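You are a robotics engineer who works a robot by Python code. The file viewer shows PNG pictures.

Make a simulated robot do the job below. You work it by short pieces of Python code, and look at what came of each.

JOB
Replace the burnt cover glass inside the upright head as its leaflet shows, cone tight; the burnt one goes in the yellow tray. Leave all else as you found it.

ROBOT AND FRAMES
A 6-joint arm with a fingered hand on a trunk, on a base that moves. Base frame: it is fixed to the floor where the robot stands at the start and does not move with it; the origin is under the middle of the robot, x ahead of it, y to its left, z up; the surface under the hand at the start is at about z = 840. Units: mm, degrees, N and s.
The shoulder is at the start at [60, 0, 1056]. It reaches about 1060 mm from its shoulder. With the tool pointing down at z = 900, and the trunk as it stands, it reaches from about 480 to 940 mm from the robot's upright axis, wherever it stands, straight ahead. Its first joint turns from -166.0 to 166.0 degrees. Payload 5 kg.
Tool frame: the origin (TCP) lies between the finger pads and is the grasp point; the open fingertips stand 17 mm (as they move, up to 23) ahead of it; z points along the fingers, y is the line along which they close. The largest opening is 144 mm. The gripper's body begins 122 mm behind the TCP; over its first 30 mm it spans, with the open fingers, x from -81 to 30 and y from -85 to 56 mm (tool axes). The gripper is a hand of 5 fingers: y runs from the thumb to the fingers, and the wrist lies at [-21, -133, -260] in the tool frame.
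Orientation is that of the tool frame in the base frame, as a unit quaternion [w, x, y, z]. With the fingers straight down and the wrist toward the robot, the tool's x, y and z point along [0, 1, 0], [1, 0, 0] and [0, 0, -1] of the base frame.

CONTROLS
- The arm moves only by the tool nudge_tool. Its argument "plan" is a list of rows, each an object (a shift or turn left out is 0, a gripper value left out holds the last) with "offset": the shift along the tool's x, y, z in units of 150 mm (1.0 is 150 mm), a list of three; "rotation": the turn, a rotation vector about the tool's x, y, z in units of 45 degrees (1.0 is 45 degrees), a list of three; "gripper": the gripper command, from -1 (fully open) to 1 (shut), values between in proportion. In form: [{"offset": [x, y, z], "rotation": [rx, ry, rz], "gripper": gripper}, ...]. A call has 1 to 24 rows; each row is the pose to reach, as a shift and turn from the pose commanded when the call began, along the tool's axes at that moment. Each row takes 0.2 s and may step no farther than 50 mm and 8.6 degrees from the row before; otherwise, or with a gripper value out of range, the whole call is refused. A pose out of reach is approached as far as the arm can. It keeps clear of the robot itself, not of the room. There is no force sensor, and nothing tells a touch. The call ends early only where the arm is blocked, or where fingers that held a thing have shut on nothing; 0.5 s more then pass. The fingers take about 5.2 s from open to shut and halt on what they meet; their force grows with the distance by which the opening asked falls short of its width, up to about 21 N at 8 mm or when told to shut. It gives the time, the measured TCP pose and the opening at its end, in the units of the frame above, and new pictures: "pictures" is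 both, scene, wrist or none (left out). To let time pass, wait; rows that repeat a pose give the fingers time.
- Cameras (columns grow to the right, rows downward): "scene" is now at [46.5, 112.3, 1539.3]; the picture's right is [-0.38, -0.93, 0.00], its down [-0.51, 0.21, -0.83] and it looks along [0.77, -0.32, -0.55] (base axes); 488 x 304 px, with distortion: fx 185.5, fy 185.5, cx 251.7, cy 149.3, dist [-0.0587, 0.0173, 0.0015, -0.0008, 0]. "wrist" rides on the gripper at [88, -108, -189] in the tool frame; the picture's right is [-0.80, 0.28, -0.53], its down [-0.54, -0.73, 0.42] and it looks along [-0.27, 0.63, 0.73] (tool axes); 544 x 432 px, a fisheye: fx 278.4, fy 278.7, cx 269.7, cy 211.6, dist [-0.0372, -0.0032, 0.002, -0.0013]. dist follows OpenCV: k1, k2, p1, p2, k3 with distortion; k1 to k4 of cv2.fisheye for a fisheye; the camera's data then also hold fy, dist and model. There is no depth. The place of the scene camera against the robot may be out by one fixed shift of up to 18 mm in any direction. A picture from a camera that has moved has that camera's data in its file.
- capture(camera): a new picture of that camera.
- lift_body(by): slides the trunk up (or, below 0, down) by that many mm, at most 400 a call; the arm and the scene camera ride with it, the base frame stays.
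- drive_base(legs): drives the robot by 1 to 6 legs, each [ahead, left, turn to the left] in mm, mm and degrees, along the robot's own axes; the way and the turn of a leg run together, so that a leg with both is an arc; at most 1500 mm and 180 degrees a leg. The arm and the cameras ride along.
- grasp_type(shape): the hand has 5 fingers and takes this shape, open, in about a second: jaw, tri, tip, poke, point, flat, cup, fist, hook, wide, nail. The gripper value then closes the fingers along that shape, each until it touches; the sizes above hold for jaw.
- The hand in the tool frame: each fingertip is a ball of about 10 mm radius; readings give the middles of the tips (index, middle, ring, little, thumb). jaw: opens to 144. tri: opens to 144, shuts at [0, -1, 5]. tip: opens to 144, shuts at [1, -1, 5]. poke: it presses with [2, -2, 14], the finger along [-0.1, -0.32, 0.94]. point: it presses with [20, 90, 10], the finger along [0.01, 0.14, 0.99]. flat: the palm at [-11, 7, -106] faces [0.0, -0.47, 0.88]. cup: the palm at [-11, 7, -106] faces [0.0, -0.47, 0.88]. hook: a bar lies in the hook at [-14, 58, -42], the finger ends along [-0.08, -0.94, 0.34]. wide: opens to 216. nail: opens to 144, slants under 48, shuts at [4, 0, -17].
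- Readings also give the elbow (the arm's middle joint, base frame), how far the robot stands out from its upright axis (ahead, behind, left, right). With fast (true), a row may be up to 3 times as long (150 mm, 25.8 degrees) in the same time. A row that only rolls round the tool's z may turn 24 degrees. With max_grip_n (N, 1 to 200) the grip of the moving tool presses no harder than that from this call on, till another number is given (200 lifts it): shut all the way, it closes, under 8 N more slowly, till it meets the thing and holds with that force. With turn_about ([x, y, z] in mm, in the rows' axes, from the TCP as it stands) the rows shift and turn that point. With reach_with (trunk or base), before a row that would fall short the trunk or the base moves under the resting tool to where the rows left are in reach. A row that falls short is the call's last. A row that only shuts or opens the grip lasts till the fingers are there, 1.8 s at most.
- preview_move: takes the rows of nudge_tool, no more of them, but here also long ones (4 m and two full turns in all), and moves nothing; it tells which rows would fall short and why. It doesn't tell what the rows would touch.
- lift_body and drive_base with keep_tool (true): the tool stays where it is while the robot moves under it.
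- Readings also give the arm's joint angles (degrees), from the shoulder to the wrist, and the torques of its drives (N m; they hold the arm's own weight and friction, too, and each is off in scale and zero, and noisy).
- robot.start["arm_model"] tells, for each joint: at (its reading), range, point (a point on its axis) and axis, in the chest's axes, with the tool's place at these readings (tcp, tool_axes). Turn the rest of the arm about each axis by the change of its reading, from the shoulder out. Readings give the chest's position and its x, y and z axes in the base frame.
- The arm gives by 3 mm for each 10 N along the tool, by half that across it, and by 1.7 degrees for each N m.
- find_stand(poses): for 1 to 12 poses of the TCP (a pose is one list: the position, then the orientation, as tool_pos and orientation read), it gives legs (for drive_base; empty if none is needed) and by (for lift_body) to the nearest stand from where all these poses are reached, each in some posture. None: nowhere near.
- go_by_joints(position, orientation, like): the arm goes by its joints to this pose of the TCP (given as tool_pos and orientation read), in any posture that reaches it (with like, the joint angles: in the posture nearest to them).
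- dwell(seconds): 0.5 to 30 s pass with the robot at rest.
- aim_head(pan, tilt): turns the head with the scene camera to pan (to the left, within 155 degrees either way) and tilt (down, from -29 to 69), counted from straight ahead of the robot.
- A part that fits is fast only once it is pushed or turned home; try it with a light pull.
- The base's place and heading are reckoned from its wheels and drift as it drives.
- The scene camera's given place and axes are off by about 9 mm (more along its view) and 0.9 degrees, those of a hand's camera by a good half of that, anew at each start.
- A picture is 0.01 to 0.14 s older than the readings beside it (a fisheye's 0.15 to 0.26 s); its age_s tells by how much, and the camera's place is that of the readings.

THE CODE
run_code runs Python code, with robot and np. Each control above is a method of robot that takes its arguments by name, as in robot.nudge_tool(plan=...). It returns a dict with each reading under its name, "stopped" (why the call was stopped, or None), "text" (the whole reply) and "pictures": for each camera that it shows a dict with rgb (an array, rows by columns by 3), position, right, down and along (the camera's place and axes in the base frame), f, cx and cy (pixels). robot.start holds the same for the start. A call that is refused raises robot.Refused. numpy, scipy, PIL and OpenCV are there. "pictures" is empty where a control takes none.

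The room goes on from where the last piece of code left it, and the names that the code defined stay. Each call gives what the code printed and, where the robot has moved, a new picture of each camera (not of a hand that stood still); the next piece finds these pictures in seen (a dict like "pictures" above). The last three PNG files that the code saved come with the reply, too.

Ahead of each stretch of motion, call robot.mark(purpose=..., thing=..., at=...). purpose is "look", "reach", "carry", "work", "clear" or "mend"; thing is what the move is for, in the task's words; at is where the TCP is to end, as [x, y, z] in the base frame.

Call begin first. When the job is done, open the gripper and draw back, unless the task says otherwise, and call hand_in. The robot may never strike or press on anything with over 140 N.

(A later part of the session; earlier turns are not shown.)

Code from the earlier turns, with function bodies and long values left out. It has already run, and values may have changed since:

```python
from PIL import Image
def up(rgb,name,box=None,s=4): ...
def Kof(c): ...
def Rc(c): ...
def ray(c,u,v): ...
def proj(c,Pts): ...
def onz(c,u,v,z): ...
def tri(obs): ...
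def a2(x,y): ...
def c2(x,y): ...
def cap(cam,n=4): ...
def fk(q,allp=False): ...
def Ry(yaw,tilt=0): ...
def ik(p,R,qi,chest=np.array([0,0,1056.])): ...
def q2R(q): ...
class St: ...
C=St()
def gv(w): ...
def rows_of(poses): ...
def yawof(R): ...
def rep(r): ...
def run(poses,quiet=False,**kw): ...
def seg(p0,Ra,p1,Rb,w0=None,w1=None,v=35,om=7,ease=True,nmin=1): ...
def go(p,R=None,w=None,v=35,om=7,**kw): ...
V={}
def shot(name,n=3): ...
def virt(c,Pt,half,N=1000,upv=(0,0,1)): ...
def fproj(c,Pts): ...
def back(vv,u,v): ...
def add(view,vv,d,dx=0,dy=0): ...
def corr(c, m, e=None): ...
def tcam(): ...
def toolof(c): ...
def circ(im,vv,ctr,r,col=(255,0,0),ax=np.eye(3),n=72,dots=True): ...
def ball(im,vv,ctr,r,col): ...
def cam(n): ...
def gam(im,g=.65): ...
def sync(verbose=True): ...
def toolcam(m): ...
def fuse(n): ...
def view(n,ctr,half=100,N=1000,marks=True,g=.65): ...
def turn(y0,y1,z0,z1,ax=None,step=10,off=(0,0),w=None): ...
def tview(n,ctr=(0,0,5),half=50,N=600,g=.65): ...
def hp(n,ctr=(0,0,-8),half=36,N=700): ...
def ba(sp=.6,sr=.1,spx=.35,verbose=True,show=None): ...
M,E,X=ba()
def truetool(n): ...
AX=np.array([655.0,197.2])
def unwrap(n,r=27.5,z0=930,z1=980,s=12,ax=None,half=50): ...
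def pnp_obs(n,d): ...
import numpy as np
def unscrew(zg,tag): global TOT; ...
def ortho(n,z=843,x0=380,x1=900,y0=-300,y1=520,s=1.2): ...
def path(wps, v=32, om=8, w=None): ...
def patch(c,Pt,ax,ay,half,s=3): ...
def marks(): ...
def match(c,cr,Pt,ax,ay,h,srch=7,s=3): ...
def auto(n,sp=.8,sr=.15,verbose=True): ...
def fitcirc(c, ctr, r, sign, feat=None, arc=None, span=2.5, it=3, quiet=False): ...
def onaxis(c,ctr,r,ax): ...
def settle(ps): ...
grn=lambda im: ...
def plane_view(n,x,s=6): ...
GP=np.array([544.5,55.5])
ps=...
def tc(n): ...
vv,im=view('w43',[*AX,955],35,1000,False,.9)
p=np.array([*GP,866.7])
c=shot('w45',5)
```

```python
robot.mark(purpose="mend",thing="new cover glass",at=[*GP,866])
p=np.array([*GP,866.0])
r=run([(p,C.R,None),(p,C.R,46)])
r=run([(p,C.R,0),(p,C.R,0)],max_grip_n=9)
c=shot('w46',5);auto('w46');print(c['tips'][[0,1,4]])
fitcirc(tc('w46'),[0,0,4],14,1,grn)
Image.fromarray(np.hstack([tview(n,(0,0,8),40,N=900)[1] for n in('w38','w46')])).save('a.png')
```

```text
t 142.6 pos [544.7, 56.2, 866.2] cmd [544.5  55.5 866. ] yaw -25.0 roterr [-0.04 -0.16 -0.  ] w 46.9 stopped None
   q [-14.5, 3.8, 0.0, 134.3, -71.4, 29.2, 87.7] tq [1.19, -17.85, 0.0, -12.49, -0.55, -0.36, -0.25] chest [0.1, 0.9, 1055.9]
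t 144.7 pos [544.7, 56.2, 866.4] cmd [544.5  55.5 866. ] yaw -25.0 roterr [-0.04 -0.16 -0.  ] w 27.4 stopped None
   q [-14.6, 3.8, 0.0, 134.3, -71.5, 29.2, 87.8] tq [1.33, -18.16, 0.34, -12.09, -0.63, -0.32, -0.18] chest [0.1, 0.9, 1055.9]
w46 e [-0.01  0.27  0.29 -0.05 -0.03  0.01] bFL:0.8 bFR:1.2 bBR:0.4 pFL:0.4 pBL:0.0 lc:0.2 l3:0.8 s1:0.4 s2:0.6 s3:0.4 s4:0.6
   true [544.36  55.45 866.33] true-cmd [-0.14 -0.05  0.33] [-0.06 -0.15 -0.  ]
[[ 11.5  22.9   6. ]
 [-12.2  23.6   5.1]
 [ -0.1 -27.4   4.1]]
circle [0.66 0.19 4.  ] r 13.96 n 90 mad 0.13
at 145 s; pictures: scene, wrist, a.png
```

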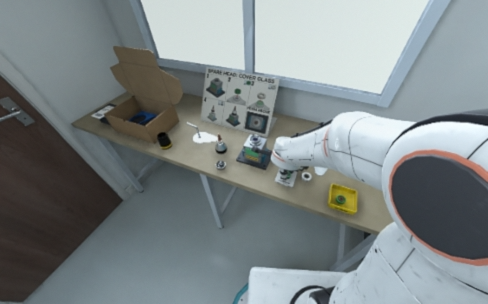

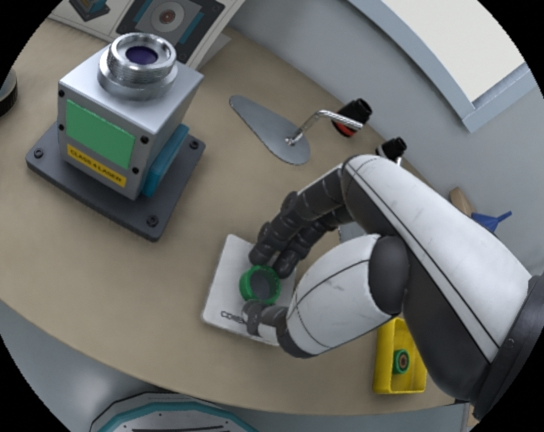

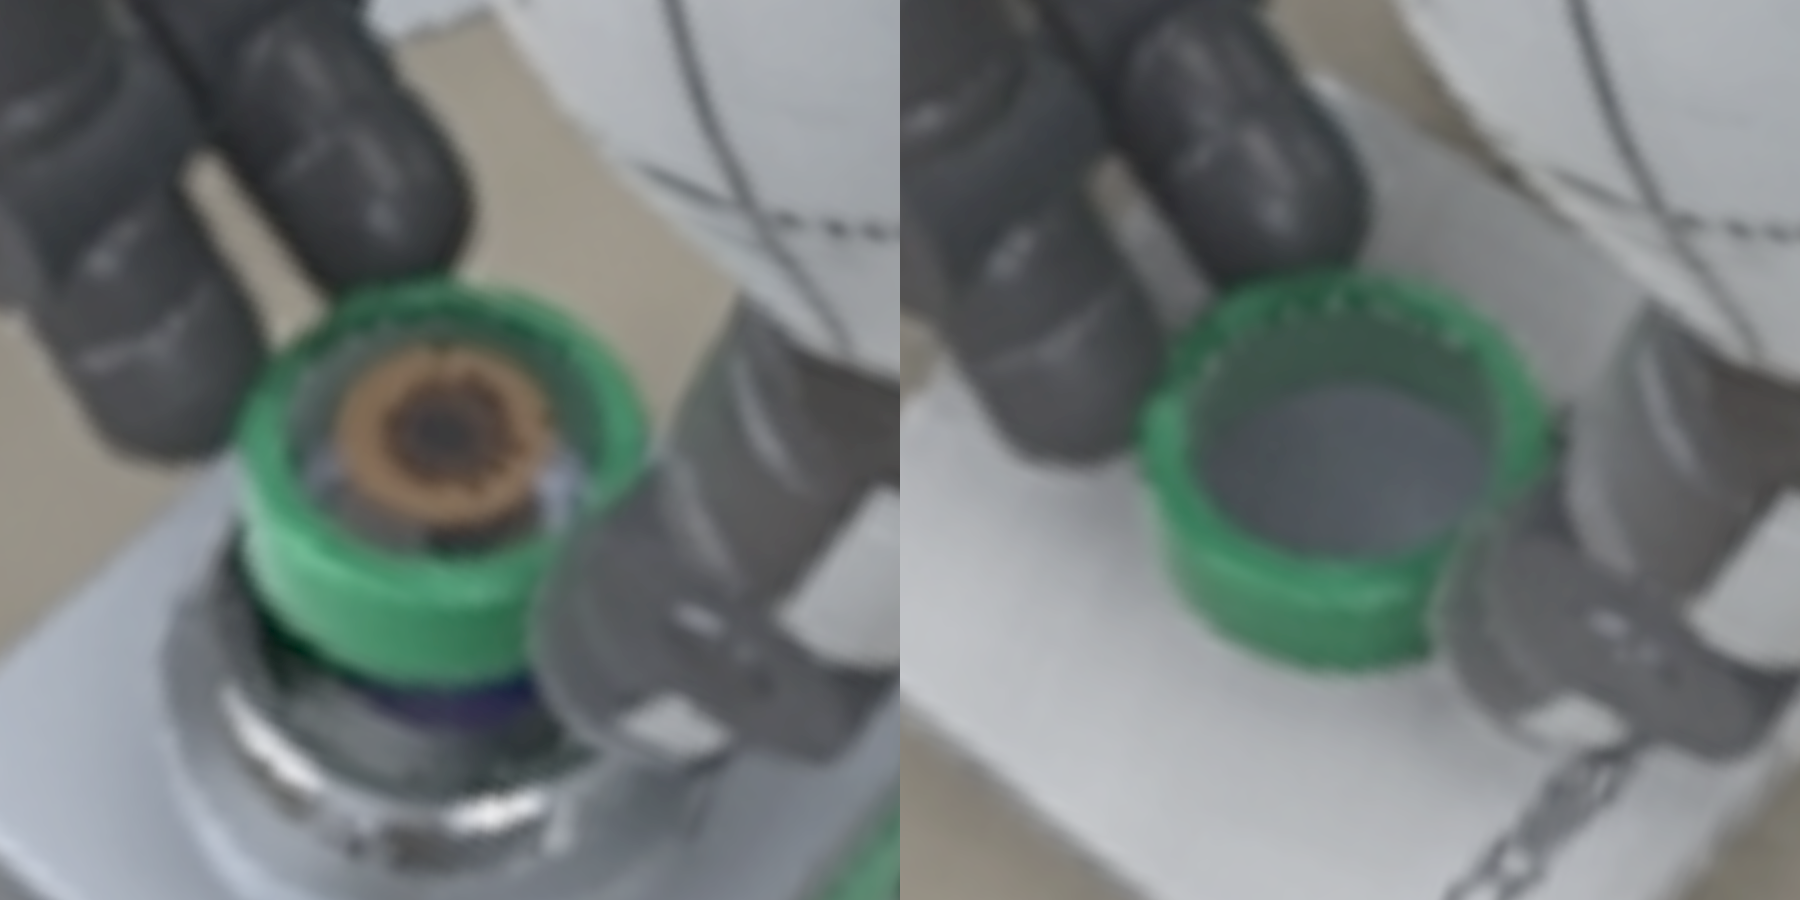

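```python
robot.mark(purpose="carry",thing="new cover glass",at=[*AX,973])
r=run([(np.array([*GP,z]),C.R,None) for z in (868,872,878)])
c=shot('w47',3);ctr,rr=fitcirc(tc('w47'),[0,0,4],14,1,grn)
assert np.hypot(*ctr[:2])<2 and r['width']>24
ps=path([(*GP,900,-25),(560,72,965,-25),(610,135,1002,-25),(650,190,998,-25),(*AX,984,-25)],v=24)+[(np.array([*AX,981.]),C.R,None)]*3
r=run(ps)
c=shot('w48',6);auto('w48');print(c['tips'][[0,1,4]])
fitcirc(tc('w48'),[0,0,4],14,1,grn)
Image.fromarray(np.hstack([tview(n,(0,0,12),40,N=900)[1] for n in('w46','w48')])).save('a.png')
```

```text
t 145.7 pos [545.7, 55.9, 878.6] cmd [544.5  55.5 878. ] yaw -25.0 roterr [ 0.06 -0.1  -0.  ] w 27.8 stopped None
   q [-14.6, 2.4, 0.0, 133.8, -68.3, 30.2, 83.6] tq [1.33, -17.52, -0.32, -13.65, -0.58, -0.38, -0.24] chest [0.1, 0.9, 1055.9]
circle [ 0.93 -0.24  4.  ] r 13.88 n 90 mad 0.19
t 149.7 pos [654.6, 196.2, 981.3] cmd [655.  197.2 981. ] yaw -25.0 roterr [-0.04 -0.16 -0.  ] w 27.0 stopped None
   q [-26.6, 15.5, 0.0, 100.4, -54.8, 54.5, 61.2] tq [2.24, -25.41, 0.36, -14.96, -1.14, -1.09, -0.24] chest [1.9, 1.4, 1056.7]
w48 e [ 0.07  0.56 -0.3   0.1  -0.04 -0.05] bFL:0.4 bFR:0.1 bBL:0.1 pFL:0.1 pFR:0.2 pBR:0.1 lc:0.2 l1:0.1 l2:0.0 l3:0.2 l4:0.1
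   true [655.05 197.39 979.63] true-cmd [ 0.05  0.19 -1.37] [ 0.15 -0.08 -0.07]
[[ 12.6  22.1   5.9]
 [-12.2  23.1   4.4]
 [ -0.1 -27.4   4.1]]
circle [ 0.93 -0.21  4.  ] r 13.84 n 90 mad 0.19
at 150 s; pictures: scene, wrist, a.png
```

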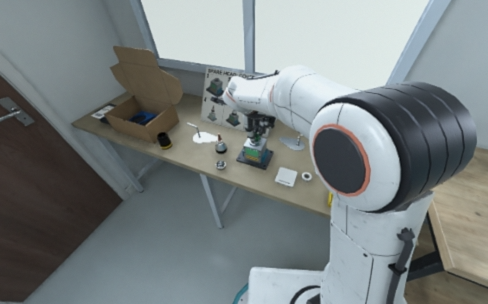

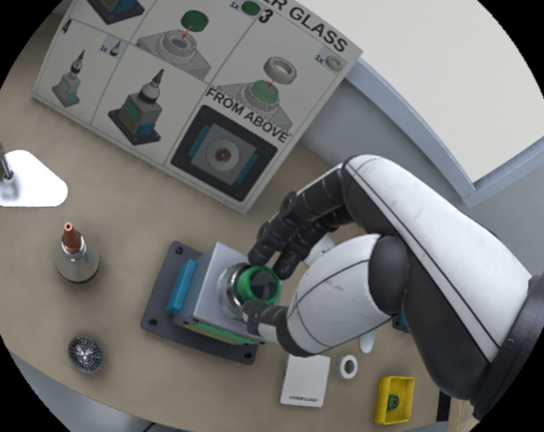

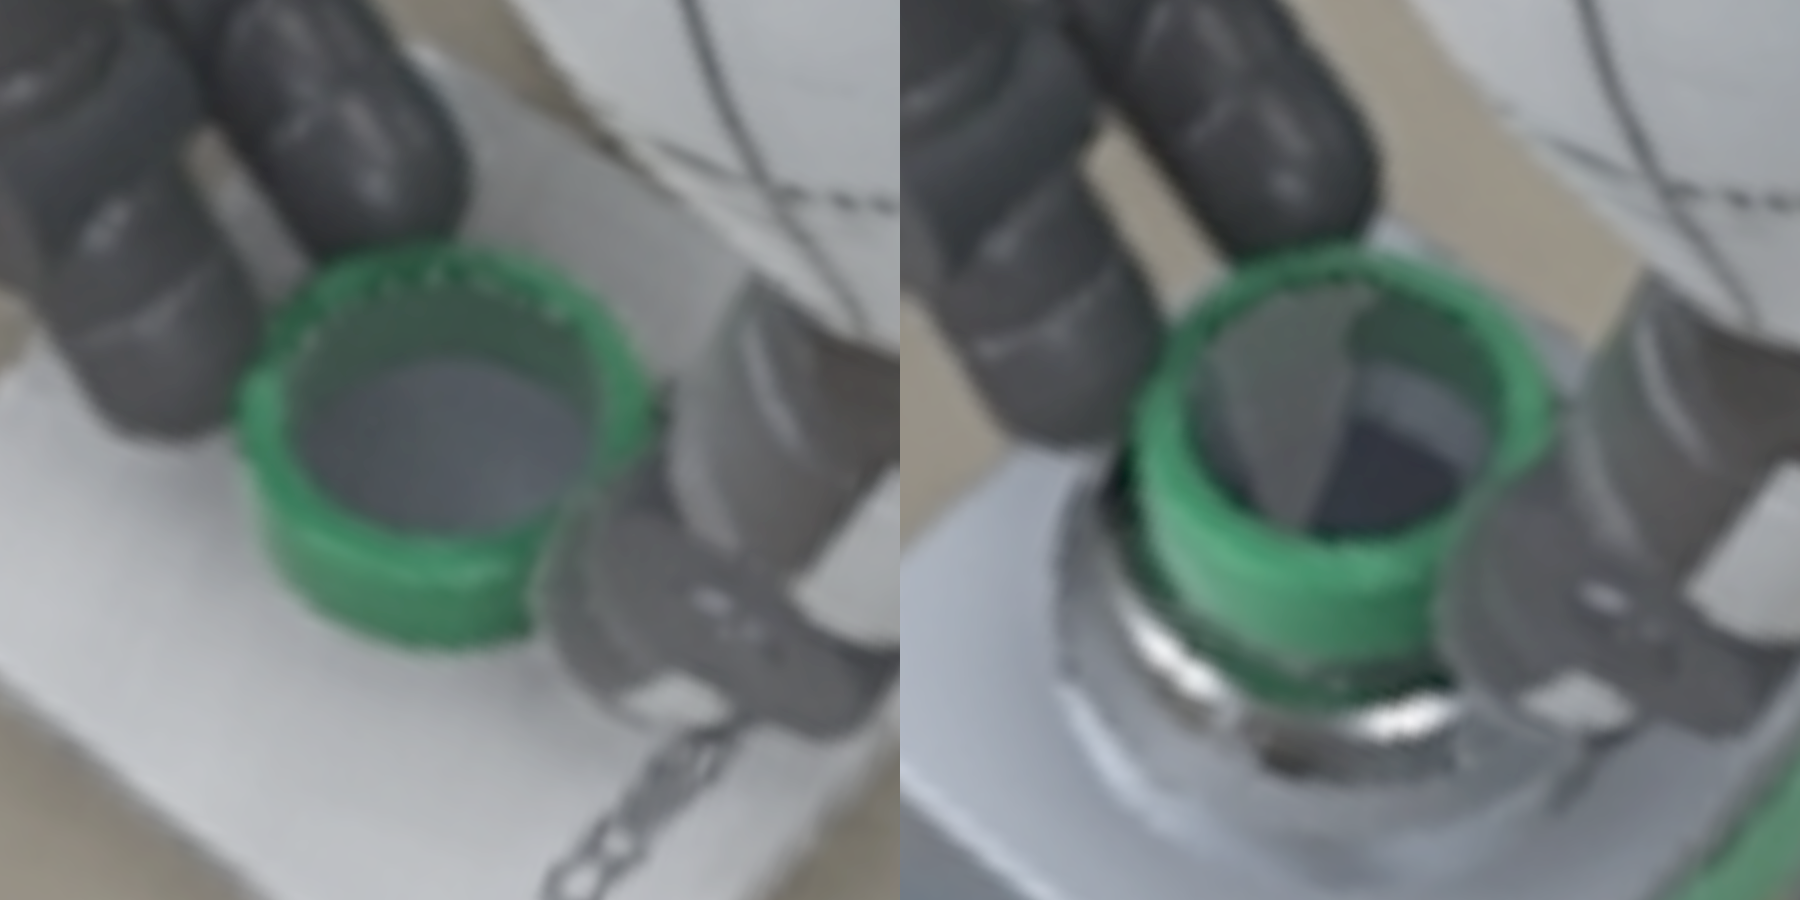

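```python
A2=AX+[-.2,-.3]
r=run([(np.array([*A2,z]),C.R,None) for z in (979.5,978,976.5,975,974,973,973,973)])
c=shot('w49',6);auto('w49');print(c['tips'][[0,1,4]])
fitcirc(tc('w49'),[0,0,4],14,1,grn)
c=cam('w49');print(onaxis(c,*fitcirc(c,[*AX,969],13.8,1,grn),AX))
Image.fromarray(np.hstack([tview(n,(0,0,12),40,N=900)[1] for n in('w37','w49')])).save('a.png')
```

```text
t 151.4 pos [654.8, 196.7, 974.6] cmd [654.8 196.9 973. ] yaw -24.9 roterr [-0.07 -0.32  0.09] w 28.5 stopped None
   q [-26.7, 15.9, 0.0, 100.8, -55.3, 53.7, 62.2] tq [1.83, -23.33, -0.13, -13.97, -0.8, -0.76, -0.29] chest [1.8, 1.5, 1056.7]
w49 e [-0.39  0.22 -0.8   0.07 -0.08 -0.09] bFL:0.2 bFR:0.2 bBL:0.2 pFL:0.2 pFR:0.1 pBR:0.1 lc:0.1 l1:0.1 l2:0.1 l3:0.1 l4:0.1
   true [654.67 196.34 974.84] true-cmd [-0.13 -0.56  1.84] [-0.04 -0.27 -0.05]
[[ 12.5  22.1   6.1]
 [-13.7  21.9   4.2]
 [ -0.1 -27.4   4.1]]
circle [ 0.64 -0.11  4.  ] r 13.98 n 90 mad 0.18
circle [655.37 195.81 969.  ] r 14.11 n 90 mad 0.19
(array([654.82, 197.12, 971.08]), np.float64(13.967114427617432))
at 151 s; pictures: scene, wrist, a.png
```

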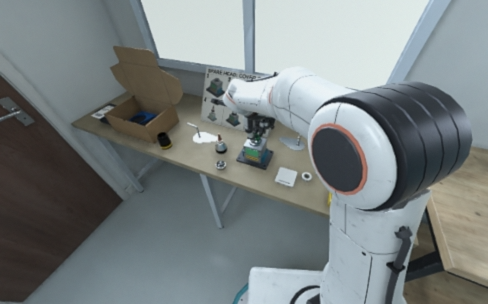

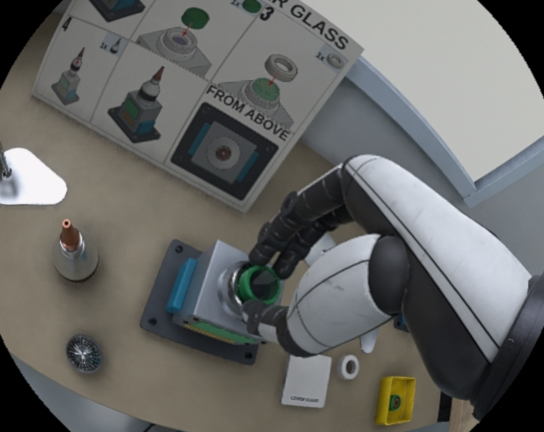

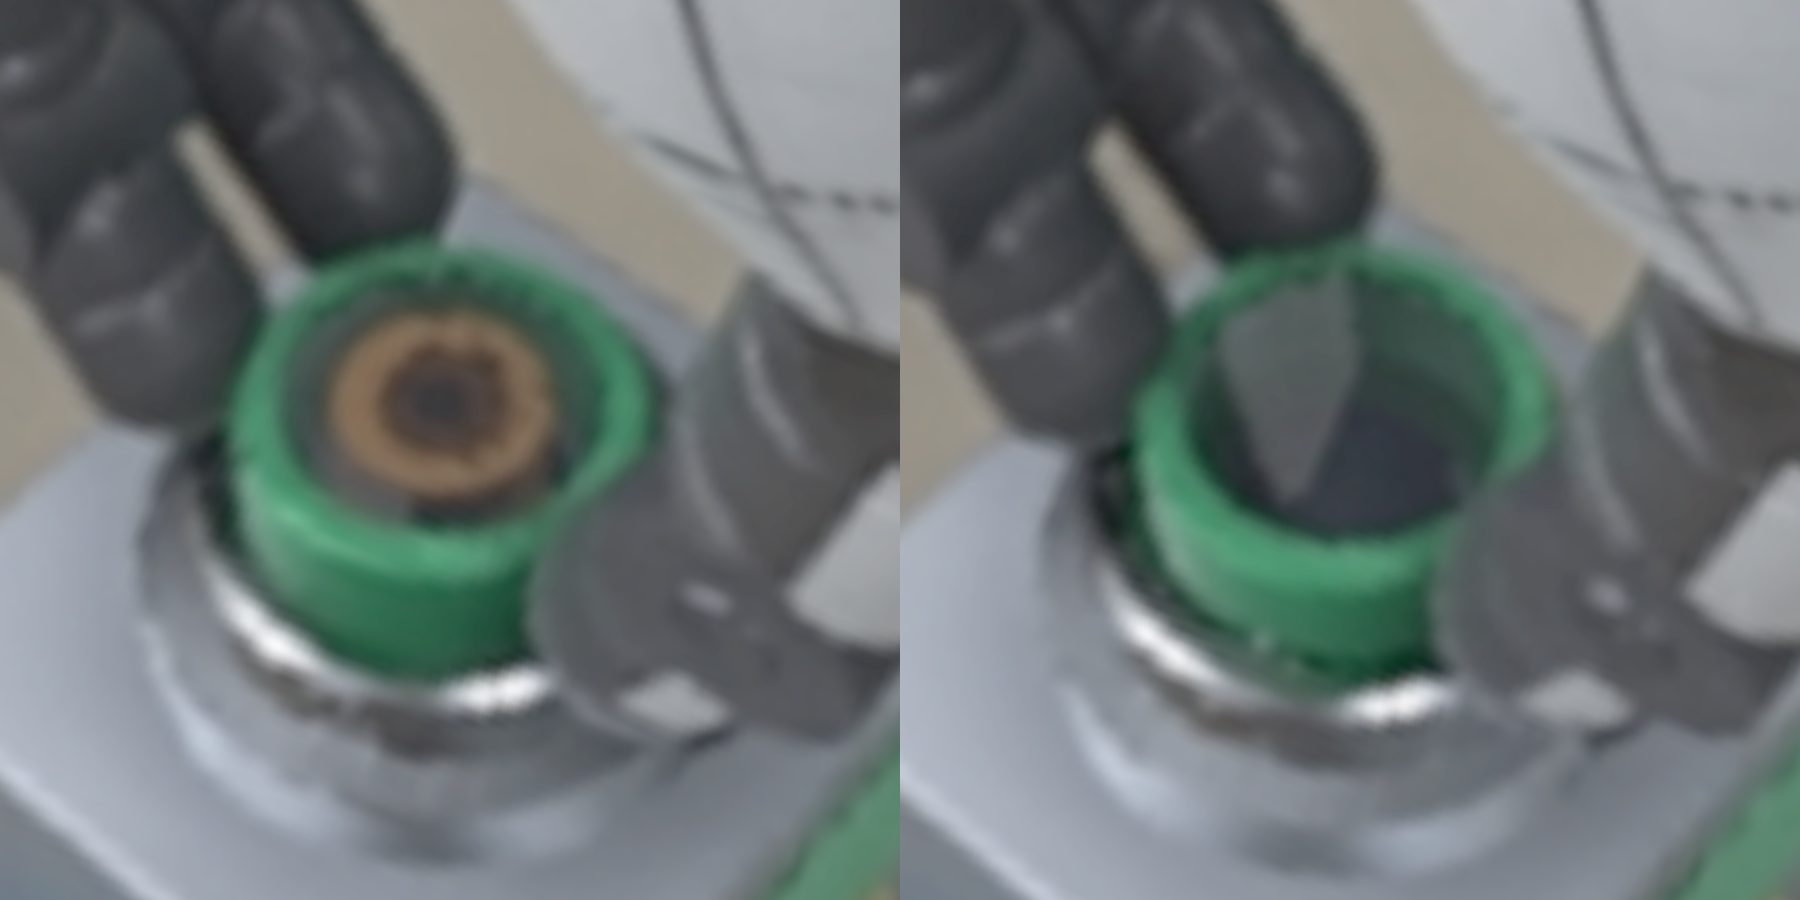

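```python
ims=[]
for n in ('w43','w47','w48','w49'):
    c=tc(n);ctr,r_=fitcirc(c,[0,0,4.3],14,1,grn,arc=[(90,400)]);
    vv,im=tview(n,(0,0,14),28,700,.8)
    circ(im,vv,ctr,14,(255,0,0),n=48);circ(im,vv,ctr,17.5,(255,0,0),n=48);circ(im,vv,ctr+[0,0,13.5],17.5,(255,255,0),n=60)
    if n in('w48','w49'):
        tp,tR=truetool(n)
        circ(im,vv,tR.T@(np.array([655.1,197.4,959])-tp),19,(0,128,255),n=60)
    ims.append(im)
Image.fromarray(np.vstack([np.hstack(ims[:2]),np.hstack(ims[2:])])).save('a.png')
ims=[]
for n in ('w36','w37','w38','w49'):
    vv,im=view(n,[*AX,960],30,700,False,.8)
    circ(im,vv,[655.1,197.4,959],19,(0,128,255),n=40);circ(im,vv,[655.1,197.4,955],17.5,(255,255,0),n=40);circ(im,vv,[655.1,197.4,969],14,(255,0,0),n=40)
    ims.append(im)
Image.fromarray(np.vstack([np.hstack(ims[:2]),np.hstack(ims[2:])])).save('b.png')
```

```text
circle [-0.62 -0.05  4.3 ] r 14.08 n 78 mad 0.12
circle [ 0.62 -0.08  4.3 ] r 13.97 n 78 mad 0.25
circle [ 0.76 -0.01  4.3 ] r 13.85 n 78 mad 0.20
circle [0.5  0.03 4.3 ] r 14.00 n 78 mad 0.21
at 151 s; pictures: a.png, b.png
```

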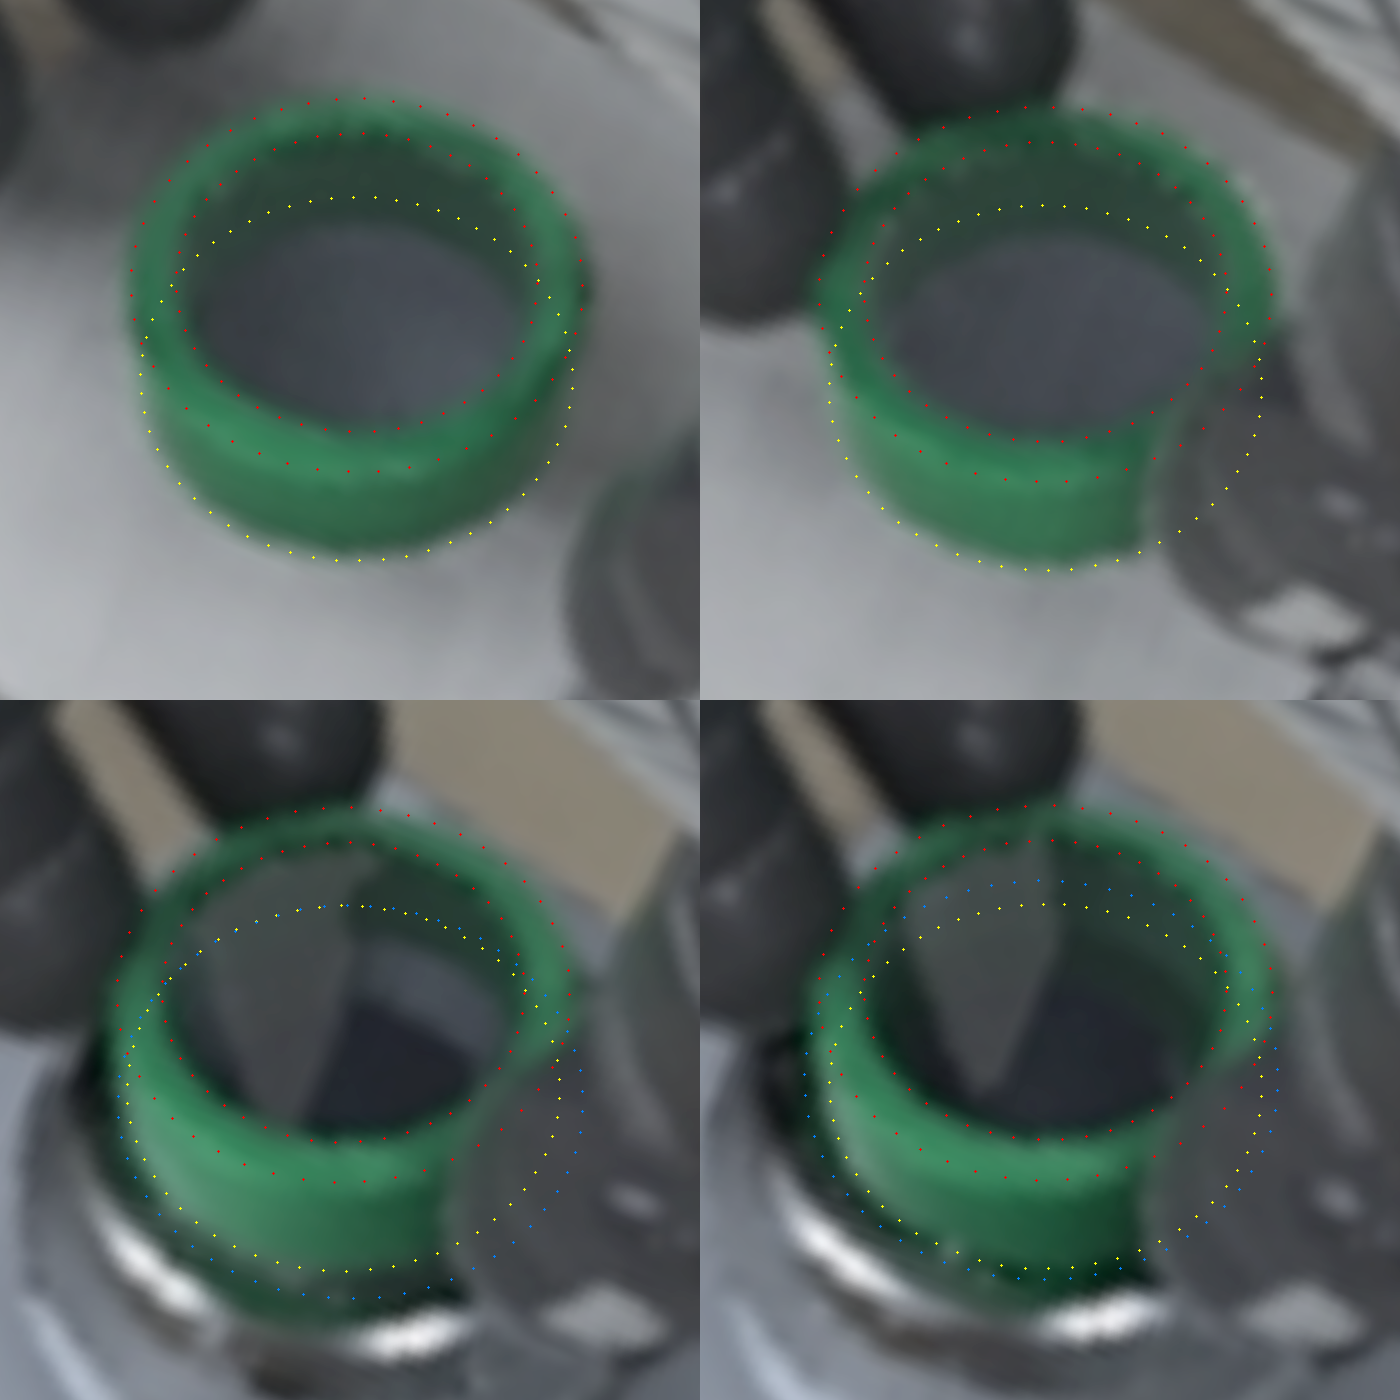

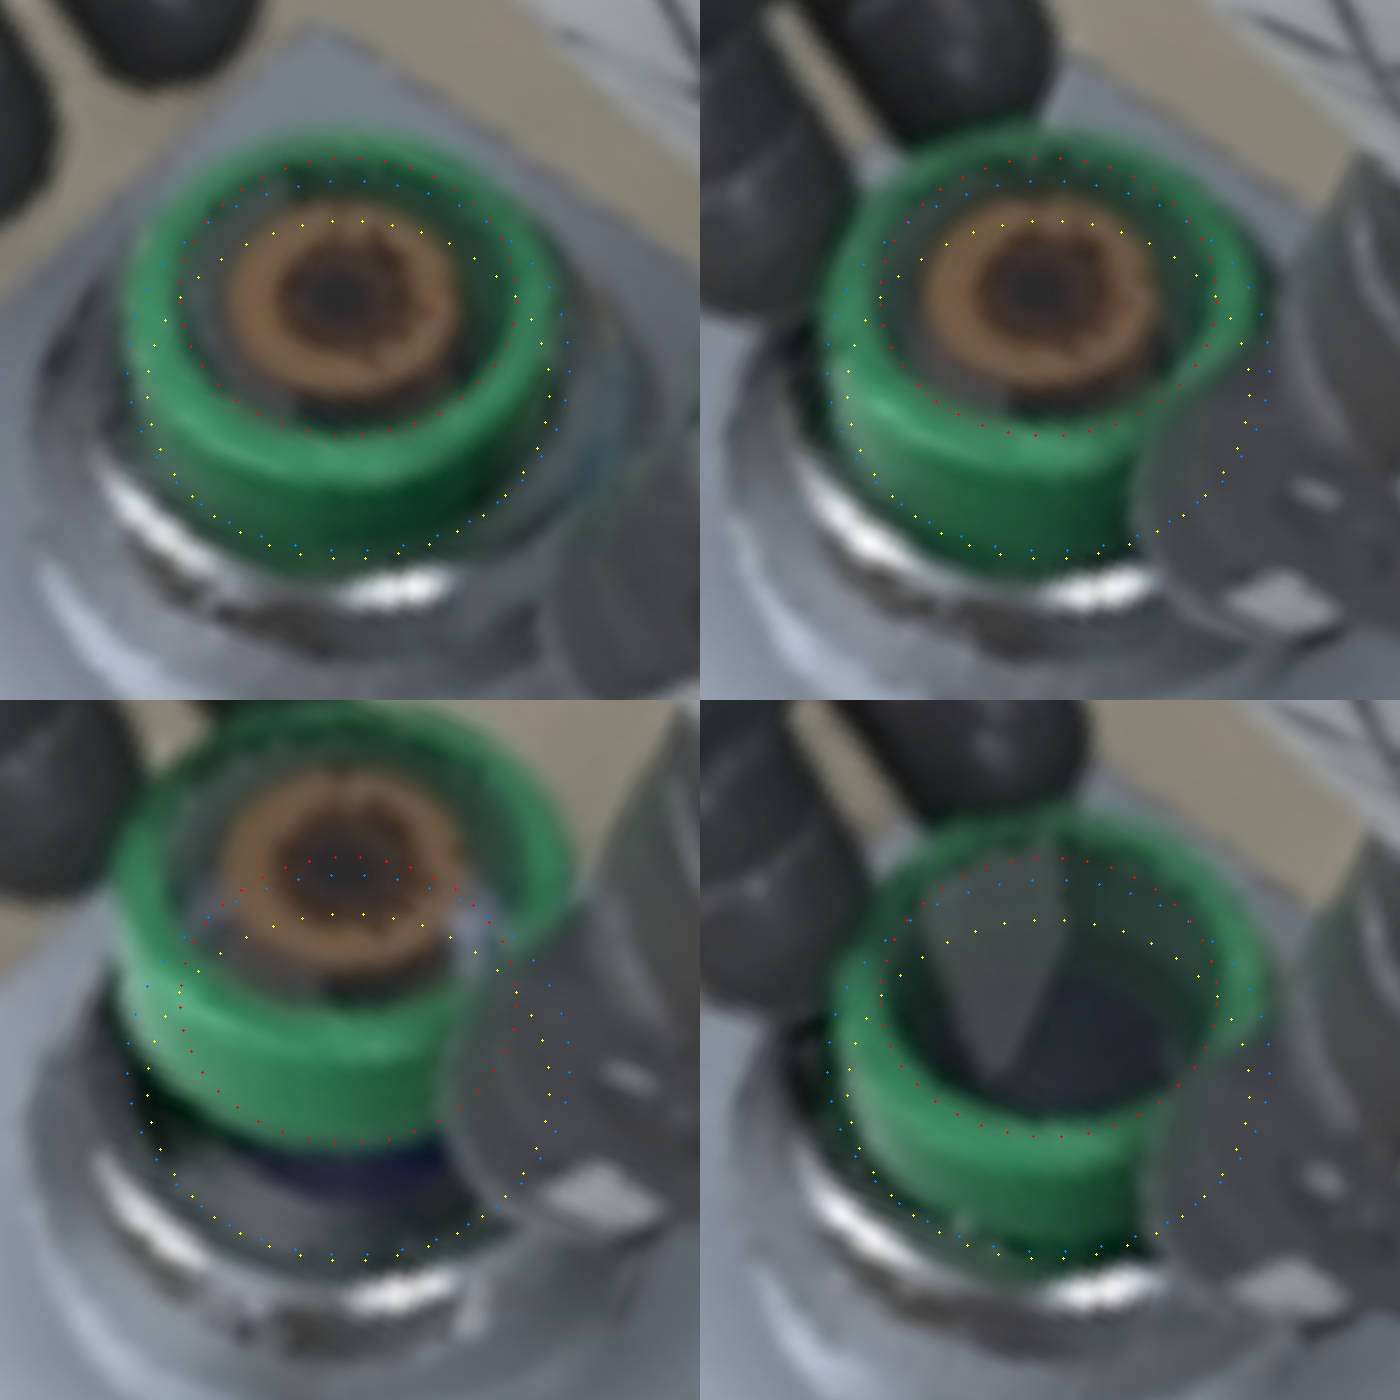

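```python
robot.mark(purpose="clear",thing="new cover glass",at=[*AX,1000])
p=np.array([*(AX+[0,.2]),974.5])
r=run([(p,C.R,None),(p,C.R,58),(p,C.R,58)])
c=shot('w50',6);auto('w50');print(c['tips'][[0,1,4]])
c=cam('w50');print(onaxis(c,*fitcirc(c,[*AX,969],13.8,1,grn),AX))
ims=[]
for n in ('w36','w50'):
    vv,im=view(n,[*AX,960],30,800,False,.8)
    circ(im,vv,[655.1,197.4,959],19,(0,128,255),n=40);circ(im,vv,[655.1,197.4,969],14,(255,0,0),n=40)
    ims.append(im)
Image.fromarray(np.hstack(ims)).save('b.png')
```

```text
t 153.2 pos [654.1, 195.9, 974.5] cmd [655.  197.4 974.5] yaw -25.1 roterr [ 0.03 -0.25 -0.07] w 57.8 stopped None
   q [-26.6, 16.0, 0.0, 100.7, -55.1, 53.7, 62.1] tq [1.16, -25.76, -0.57, -15.41, -1.13, -1.14, -0.25] chest [2.0, 1.5, 1056.7]
w50 e [-0.13 -0.5  -1.25  0.02 -0.05 -0.19] bFL:0.1 bFR:0.5 bBL:0.1 pFL:0.2 pFR:0.2 lc:0.2 l1:0.2 l2:0.2 l3:0.1 l4:0.2 s3:0.8
   true [655.   196.67 973.55] true-cmd [ 0.   -0.73 -0.95] [-0.03 -0.09 -0.13]
[[ 13.   38.7   6.1]
 [-12.9  40.7   6. ]
 [ -0.8 -41.9   3.7]]
circle [654.57 198.84 969.  ] r 13.91 n 90 mad 0.10
(array([655.21, 197.29, 966.51]), np.float64(14.082455969475005))
at 153 s; pictures: scene, wrist, b.png
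```

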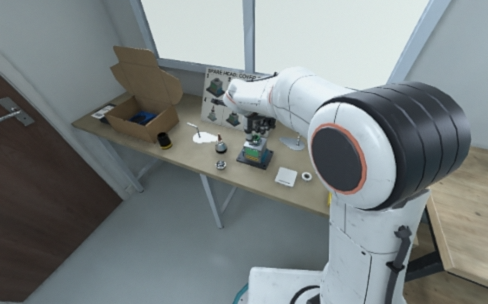

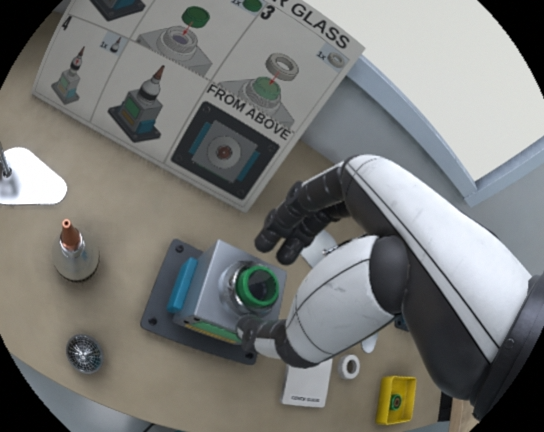

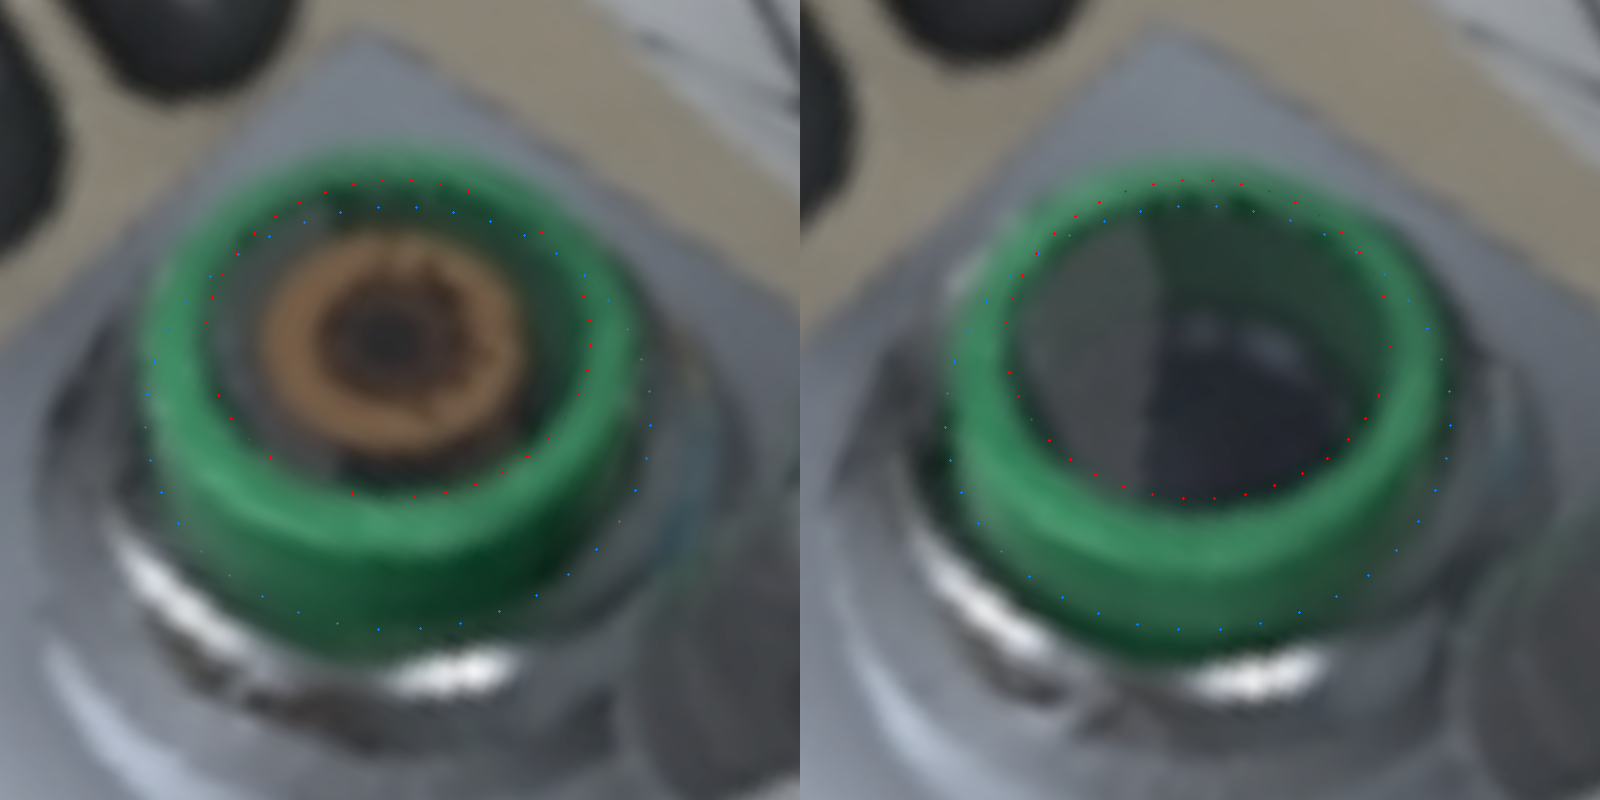

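```python
rs=[]
auto('w42',2,.3,False)
for n in ('w34','w39','w37','w50'):
    c=cam(n);ctr,r_=fitcirc(c,[545,-31,854],12.5,1);rs.append((c,*fproj(c,ctr)[0]))
    fitcirc(c,[545,-31,854],21.2,-1,arc=[(90,270)])
print(tri(rs))
robot.mark(purpose="reach",thing="ring",at=[545,-31,858.7])
r=run(path([(*AX,998,-25),(635,150,1008,-25),(575,35,960,-25)],v=24)+[(np.array([575,35,960.]),Ry(-25),None)]*2)
c=shot('w51',6);auto('w51',2,.3)
rs=[]
for n in ('w50','w51'):
    c=cam(n);ctr,r_=fitcirc(c,[*AX,968.5],14,1,grn);rs.append((c,*fproj(c,ctr)[0]))
print(tri(rs))
ims=[]
for n in ('w35','w51'):
    vv,im=view(n,[*AX,960],32,800,False,.9)
    circ(im,vv,[655.1,197.4,959],19,(0,128,255),n=40);circ(im,vv,[655.1,197.4,968.5],14,(255,0,0),n=40)
    ims.append(im)
Image.fromarray(np.hstack(ims)).save('b.png')
```

```text
circle [545.12 -31.12 854.  ] r 12.55 n 90 mad 0.11
circle [545.01 -30.75 854.  ] r 21.08 n 45 mad 0.12
circle [545.27 -32.02 854.  ] r 12.51 n 90 mad 0.10
circle [545.36 -31.86 854.  ] r 20.97 n 45 mad 0.10
circle [545.67 -29.87 854.  ] r 12.19 n 90 mad 0.28
circle [546.3  -28.53 854.  ] r 21.60 n 45 mad 0.26
circle [546.01 -29.87 854.  ] r 12.28 n 90 mad 0.25
circle [546.32 -29.79 854.  ] r 20.80 n 45 mad 0.18
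(array([545.68, -31.94, 852.35]), [0.19914962279199214, 0.18070903273269398, 0.2995185960393031, 0.08230630249482439])
t 156.5 pos [573.9, 35.5, 959.9] cmd [575.  35. 960.] yaw -25.1 roterr [ 0.03 -0.25 -0.07] w 57.8 stopped None
   q [-10.5, -2.4, 0.0, 125.3, -50.5, 37.4, 56.3] tq [1.27, -18.38, -0.53, -15.32, -0.77, -1.19, -0.22] chest [1.6, 1.0, 1056.7]
w51 e [-1.   -0.41 -0.14  0.05 -0.11 -0.04] bFL:0.1 bFR:0.3 bBR:0.1 pFL:0.1 pFR:0.6 pBR:0.2 pBL:0.1 lc:0.1 l1:0.2 l2:0.2 l3:0.1 l4:0.2 s1:0.2 s2:0.3 s3:0.4 s4:0.1
   true [573.17  34.7  961.03] true-cmd [-1.83 -0.3   1.03] [ 0.07 -0.11 -0.02]
circle [654.7  198.53 968.5 ] r 13.94 n 90 mad 0.10
circle [654.42 197.98 968.5 ] r 13.93 n 90 mad 0.10
(array([654.85, 198.11, 967.88]), [0.008396760285756585, 0.00839676028563507])
at 157 s; pictures: scene, wrist, b.png
```

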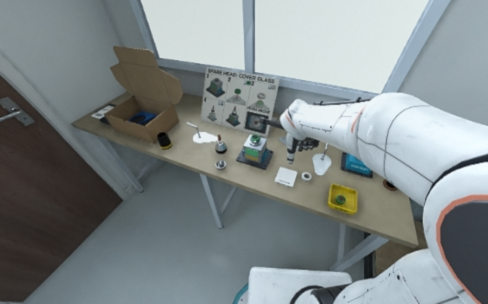

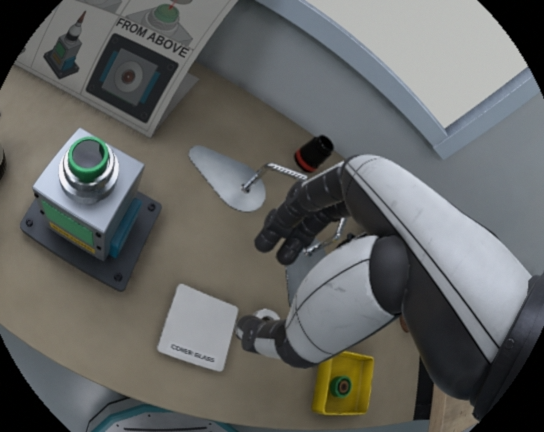

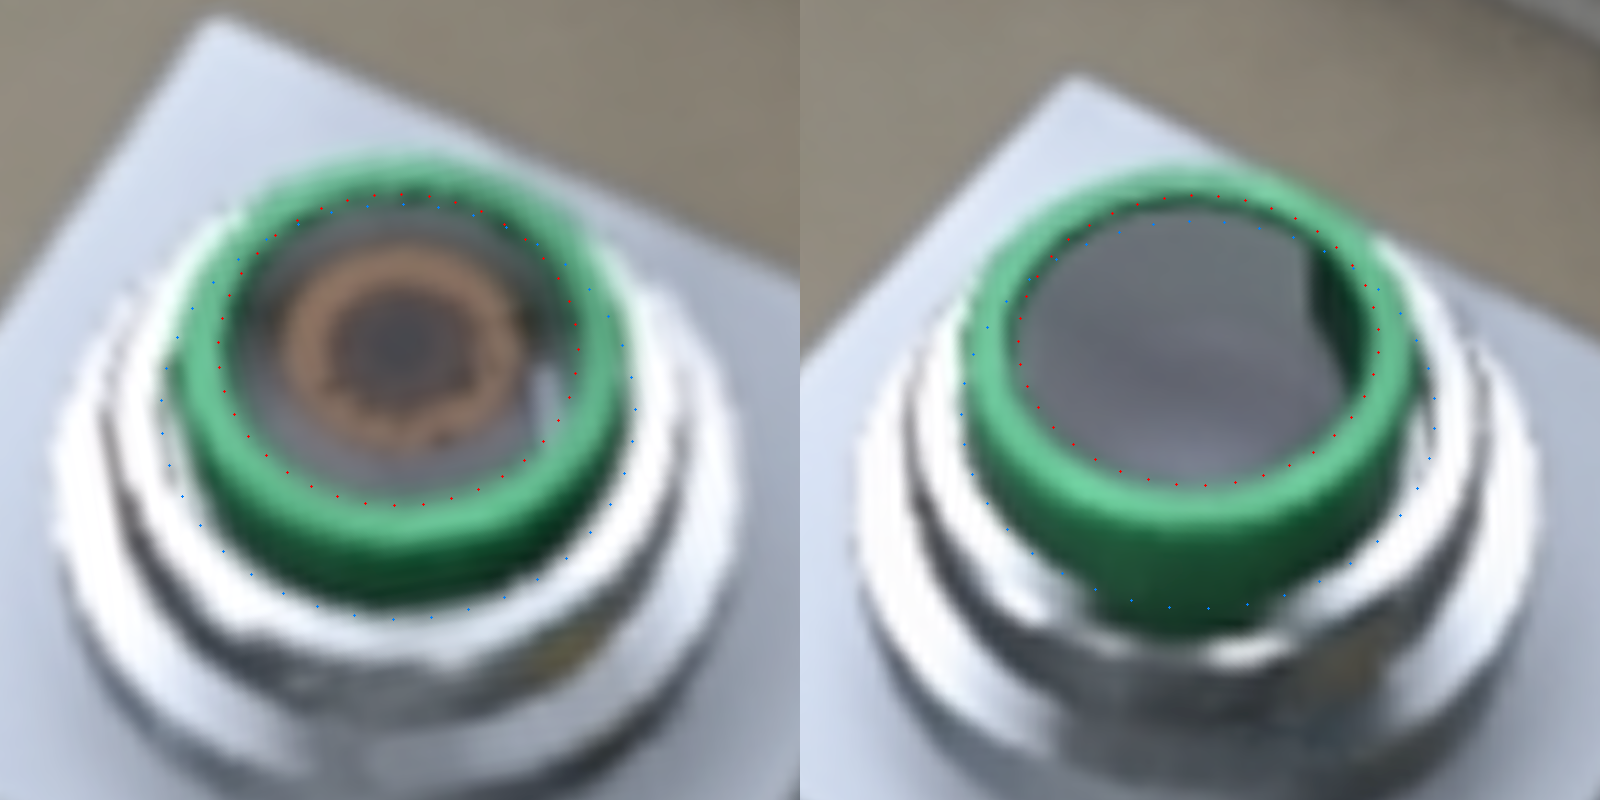

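```python
RP=np.array([545.3,-31.6])
robot.mark(purpose="reach",thing="ring",at=[*RP,858.7])
ps=path([(550,-22,910,-25),(*RP,880,-25),(*RP,870,-25)],v=24)+[(np.array([*RP,z]),Ry(-25),None) for z in (864,860.5,858.7,858.7,858.7)]
r=run(ps)
c=shot('w52',6);auto('w52',1.2,.2)
fitcirc(tc('w52'),[0,0,5],12.5,1);fitcirc(tc('w34'),[0,0,5],12.5,1);fitcirc(tc('w32'),[0,0,.5],12.5,1)
vv,im=view('w52',[*AX,958],35,900,False,.9);circ(im,vv,[654.85,198.1,968],17.5,(255,0,0),n=40)
Image.fromarray(np.hstack([tview('w52',(0,0,8),50,N=900)[1],im])).save('a.png')
```

```text
t 159.0 pos [544.5, -30.4, 858.8] cmd [545.3 -31.6 858.7] yaw -25.1 roterr [ 0.03 -0.25 -0.07] w 57.8 stopped None
   q [-0.8, 3.3, 0.0, 136.5, -73.4, 18.8, 84.3] tq [1.55, -18.97, -0.57, -11.86, -0.28, -0.33, -0.2] chest [0.9, -0.9, 1054.6]
w52 e [ 0.34 -0.07  1.34  0.03 -0.18 -0.02] bBR:0.0 pFL:0.2 pFR:0.3 pBR:0.2 pBL:0.1 l3:0.1
   true [544.62 -31.1  858.79] true-cmd [-0.68  0.5   0.09] [ 0.03 -0.19 -0.04]
circle [0.53 0.8  5.  ] r 12.59 n 90 mad 0.10
circle [0.58 0.77 5.  ] r 12.60 n 90 mad 0.11
circle [0.73 0.6  0.5 ] r 12.66 n 90 mad 0.20
at 159 s; pictures: scene, wrist, a.png
```

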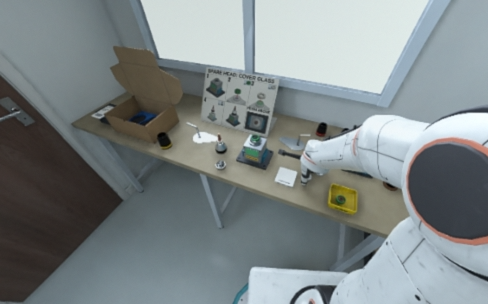

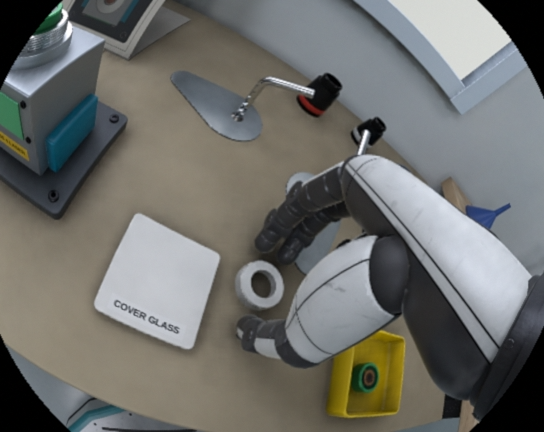

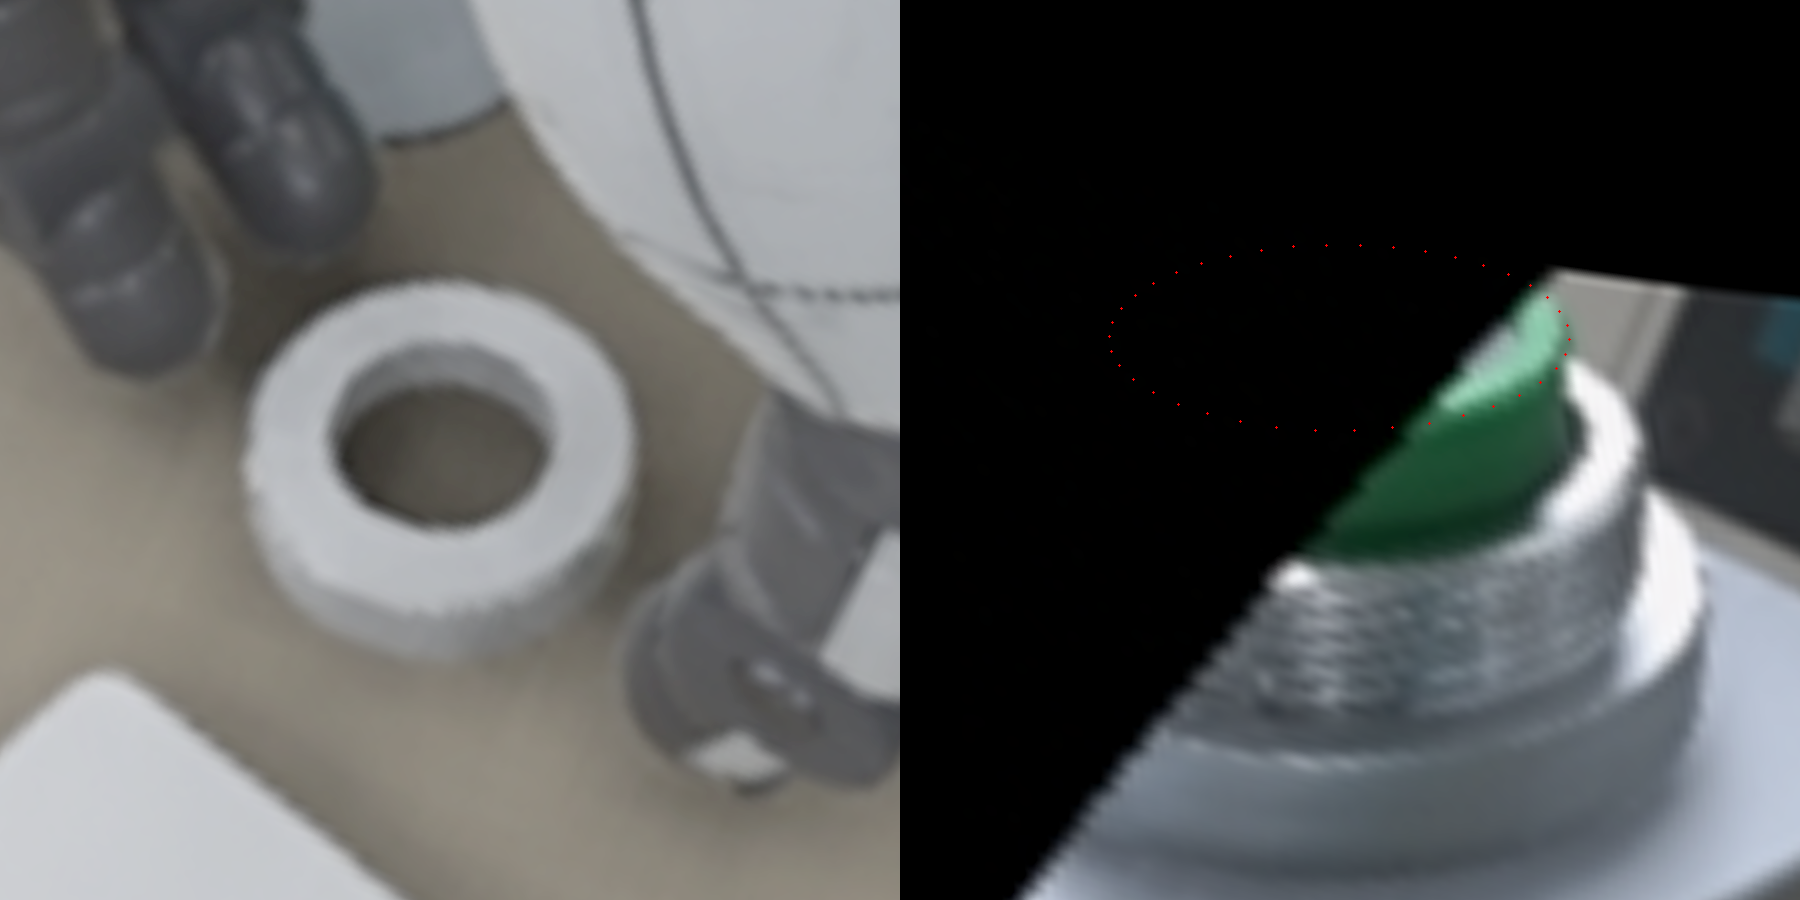

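```python
r=run([(C.p,C.R,0)]*2,max_grip_n=8)
c=shot('w53',4);tp=c['tips'][[0,1,4]];print(tp)
ctr,_=fitcirc(tc('w53'),[0,0,5],12.5,1);ns=['w53']
if abs(tp[0,1]-tp[1,1])<3.5 and np.hypot(*ctr[:2])<2.5 and 31<r['width']<40:
    robot.mark(purpose="carry",thing="ring",at=[*AX,981])
    r=run([(np.array([*RP,z]),C.R,None) for z in (861,865,871)])
    c=shot('w54',4);print(c['tips'][[0,1,4]]);fitcirc(tc('w54'),[0,0,5],12.5,1);ns.append('w54')
Image.fromarray(np.hstack([tview(n,(0,0,10),40,N=900)[1] for n in ns])).save('a.png')
```

```text
t 160.9 pos [544.6, -30.4, 859.1] cmd [545.3 -31.6 858.7] yaw -25.1 roterr [ 0.03 -0.25 -0.07] w 33.7 stopped None
   q [-0.8, 3.3, 0.0, 136.5, -73.3, 18.8, 84.1] tq [1.5, -18.41, 0.14, -11.81, -0.4, -0.47, -0.2] chest [0.9, -0.9, 1054.6]
[[ 12.1  23.8   6.2]
 [-12.3  25.9   6.6]
 [ -0.7 -31.    3.8]]
circle [-0.1  -2.24  5.  ] r 12.57 n 90 mad 0.11
t 161.9 pos [545.6, -32.8, 870.5] cmd [545.3 -31.6 871. ] yaw -25.0 roterr [ 0.06 -0.1  -0.  ] w 33.4 stopped None
   q [-0.7, 1.5, 0.0, 136.1, -67.3, 19.8, 77.4] tq [1.43, -17.2, 0.09, -13.25, -0.21, -0.55, -0.15] chest [0.8, -0.9, 1054.6]
[[ 12.1  23.8   6.2]
 [-13.5  25.6   5. ]
 [ -0.6 -31.2   3. ]]
circle [-0.14 -2.6   5.  ] r 12.57 n 90 mad 0.14
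at 162 s; pictures: scene, wrist, a.png
```

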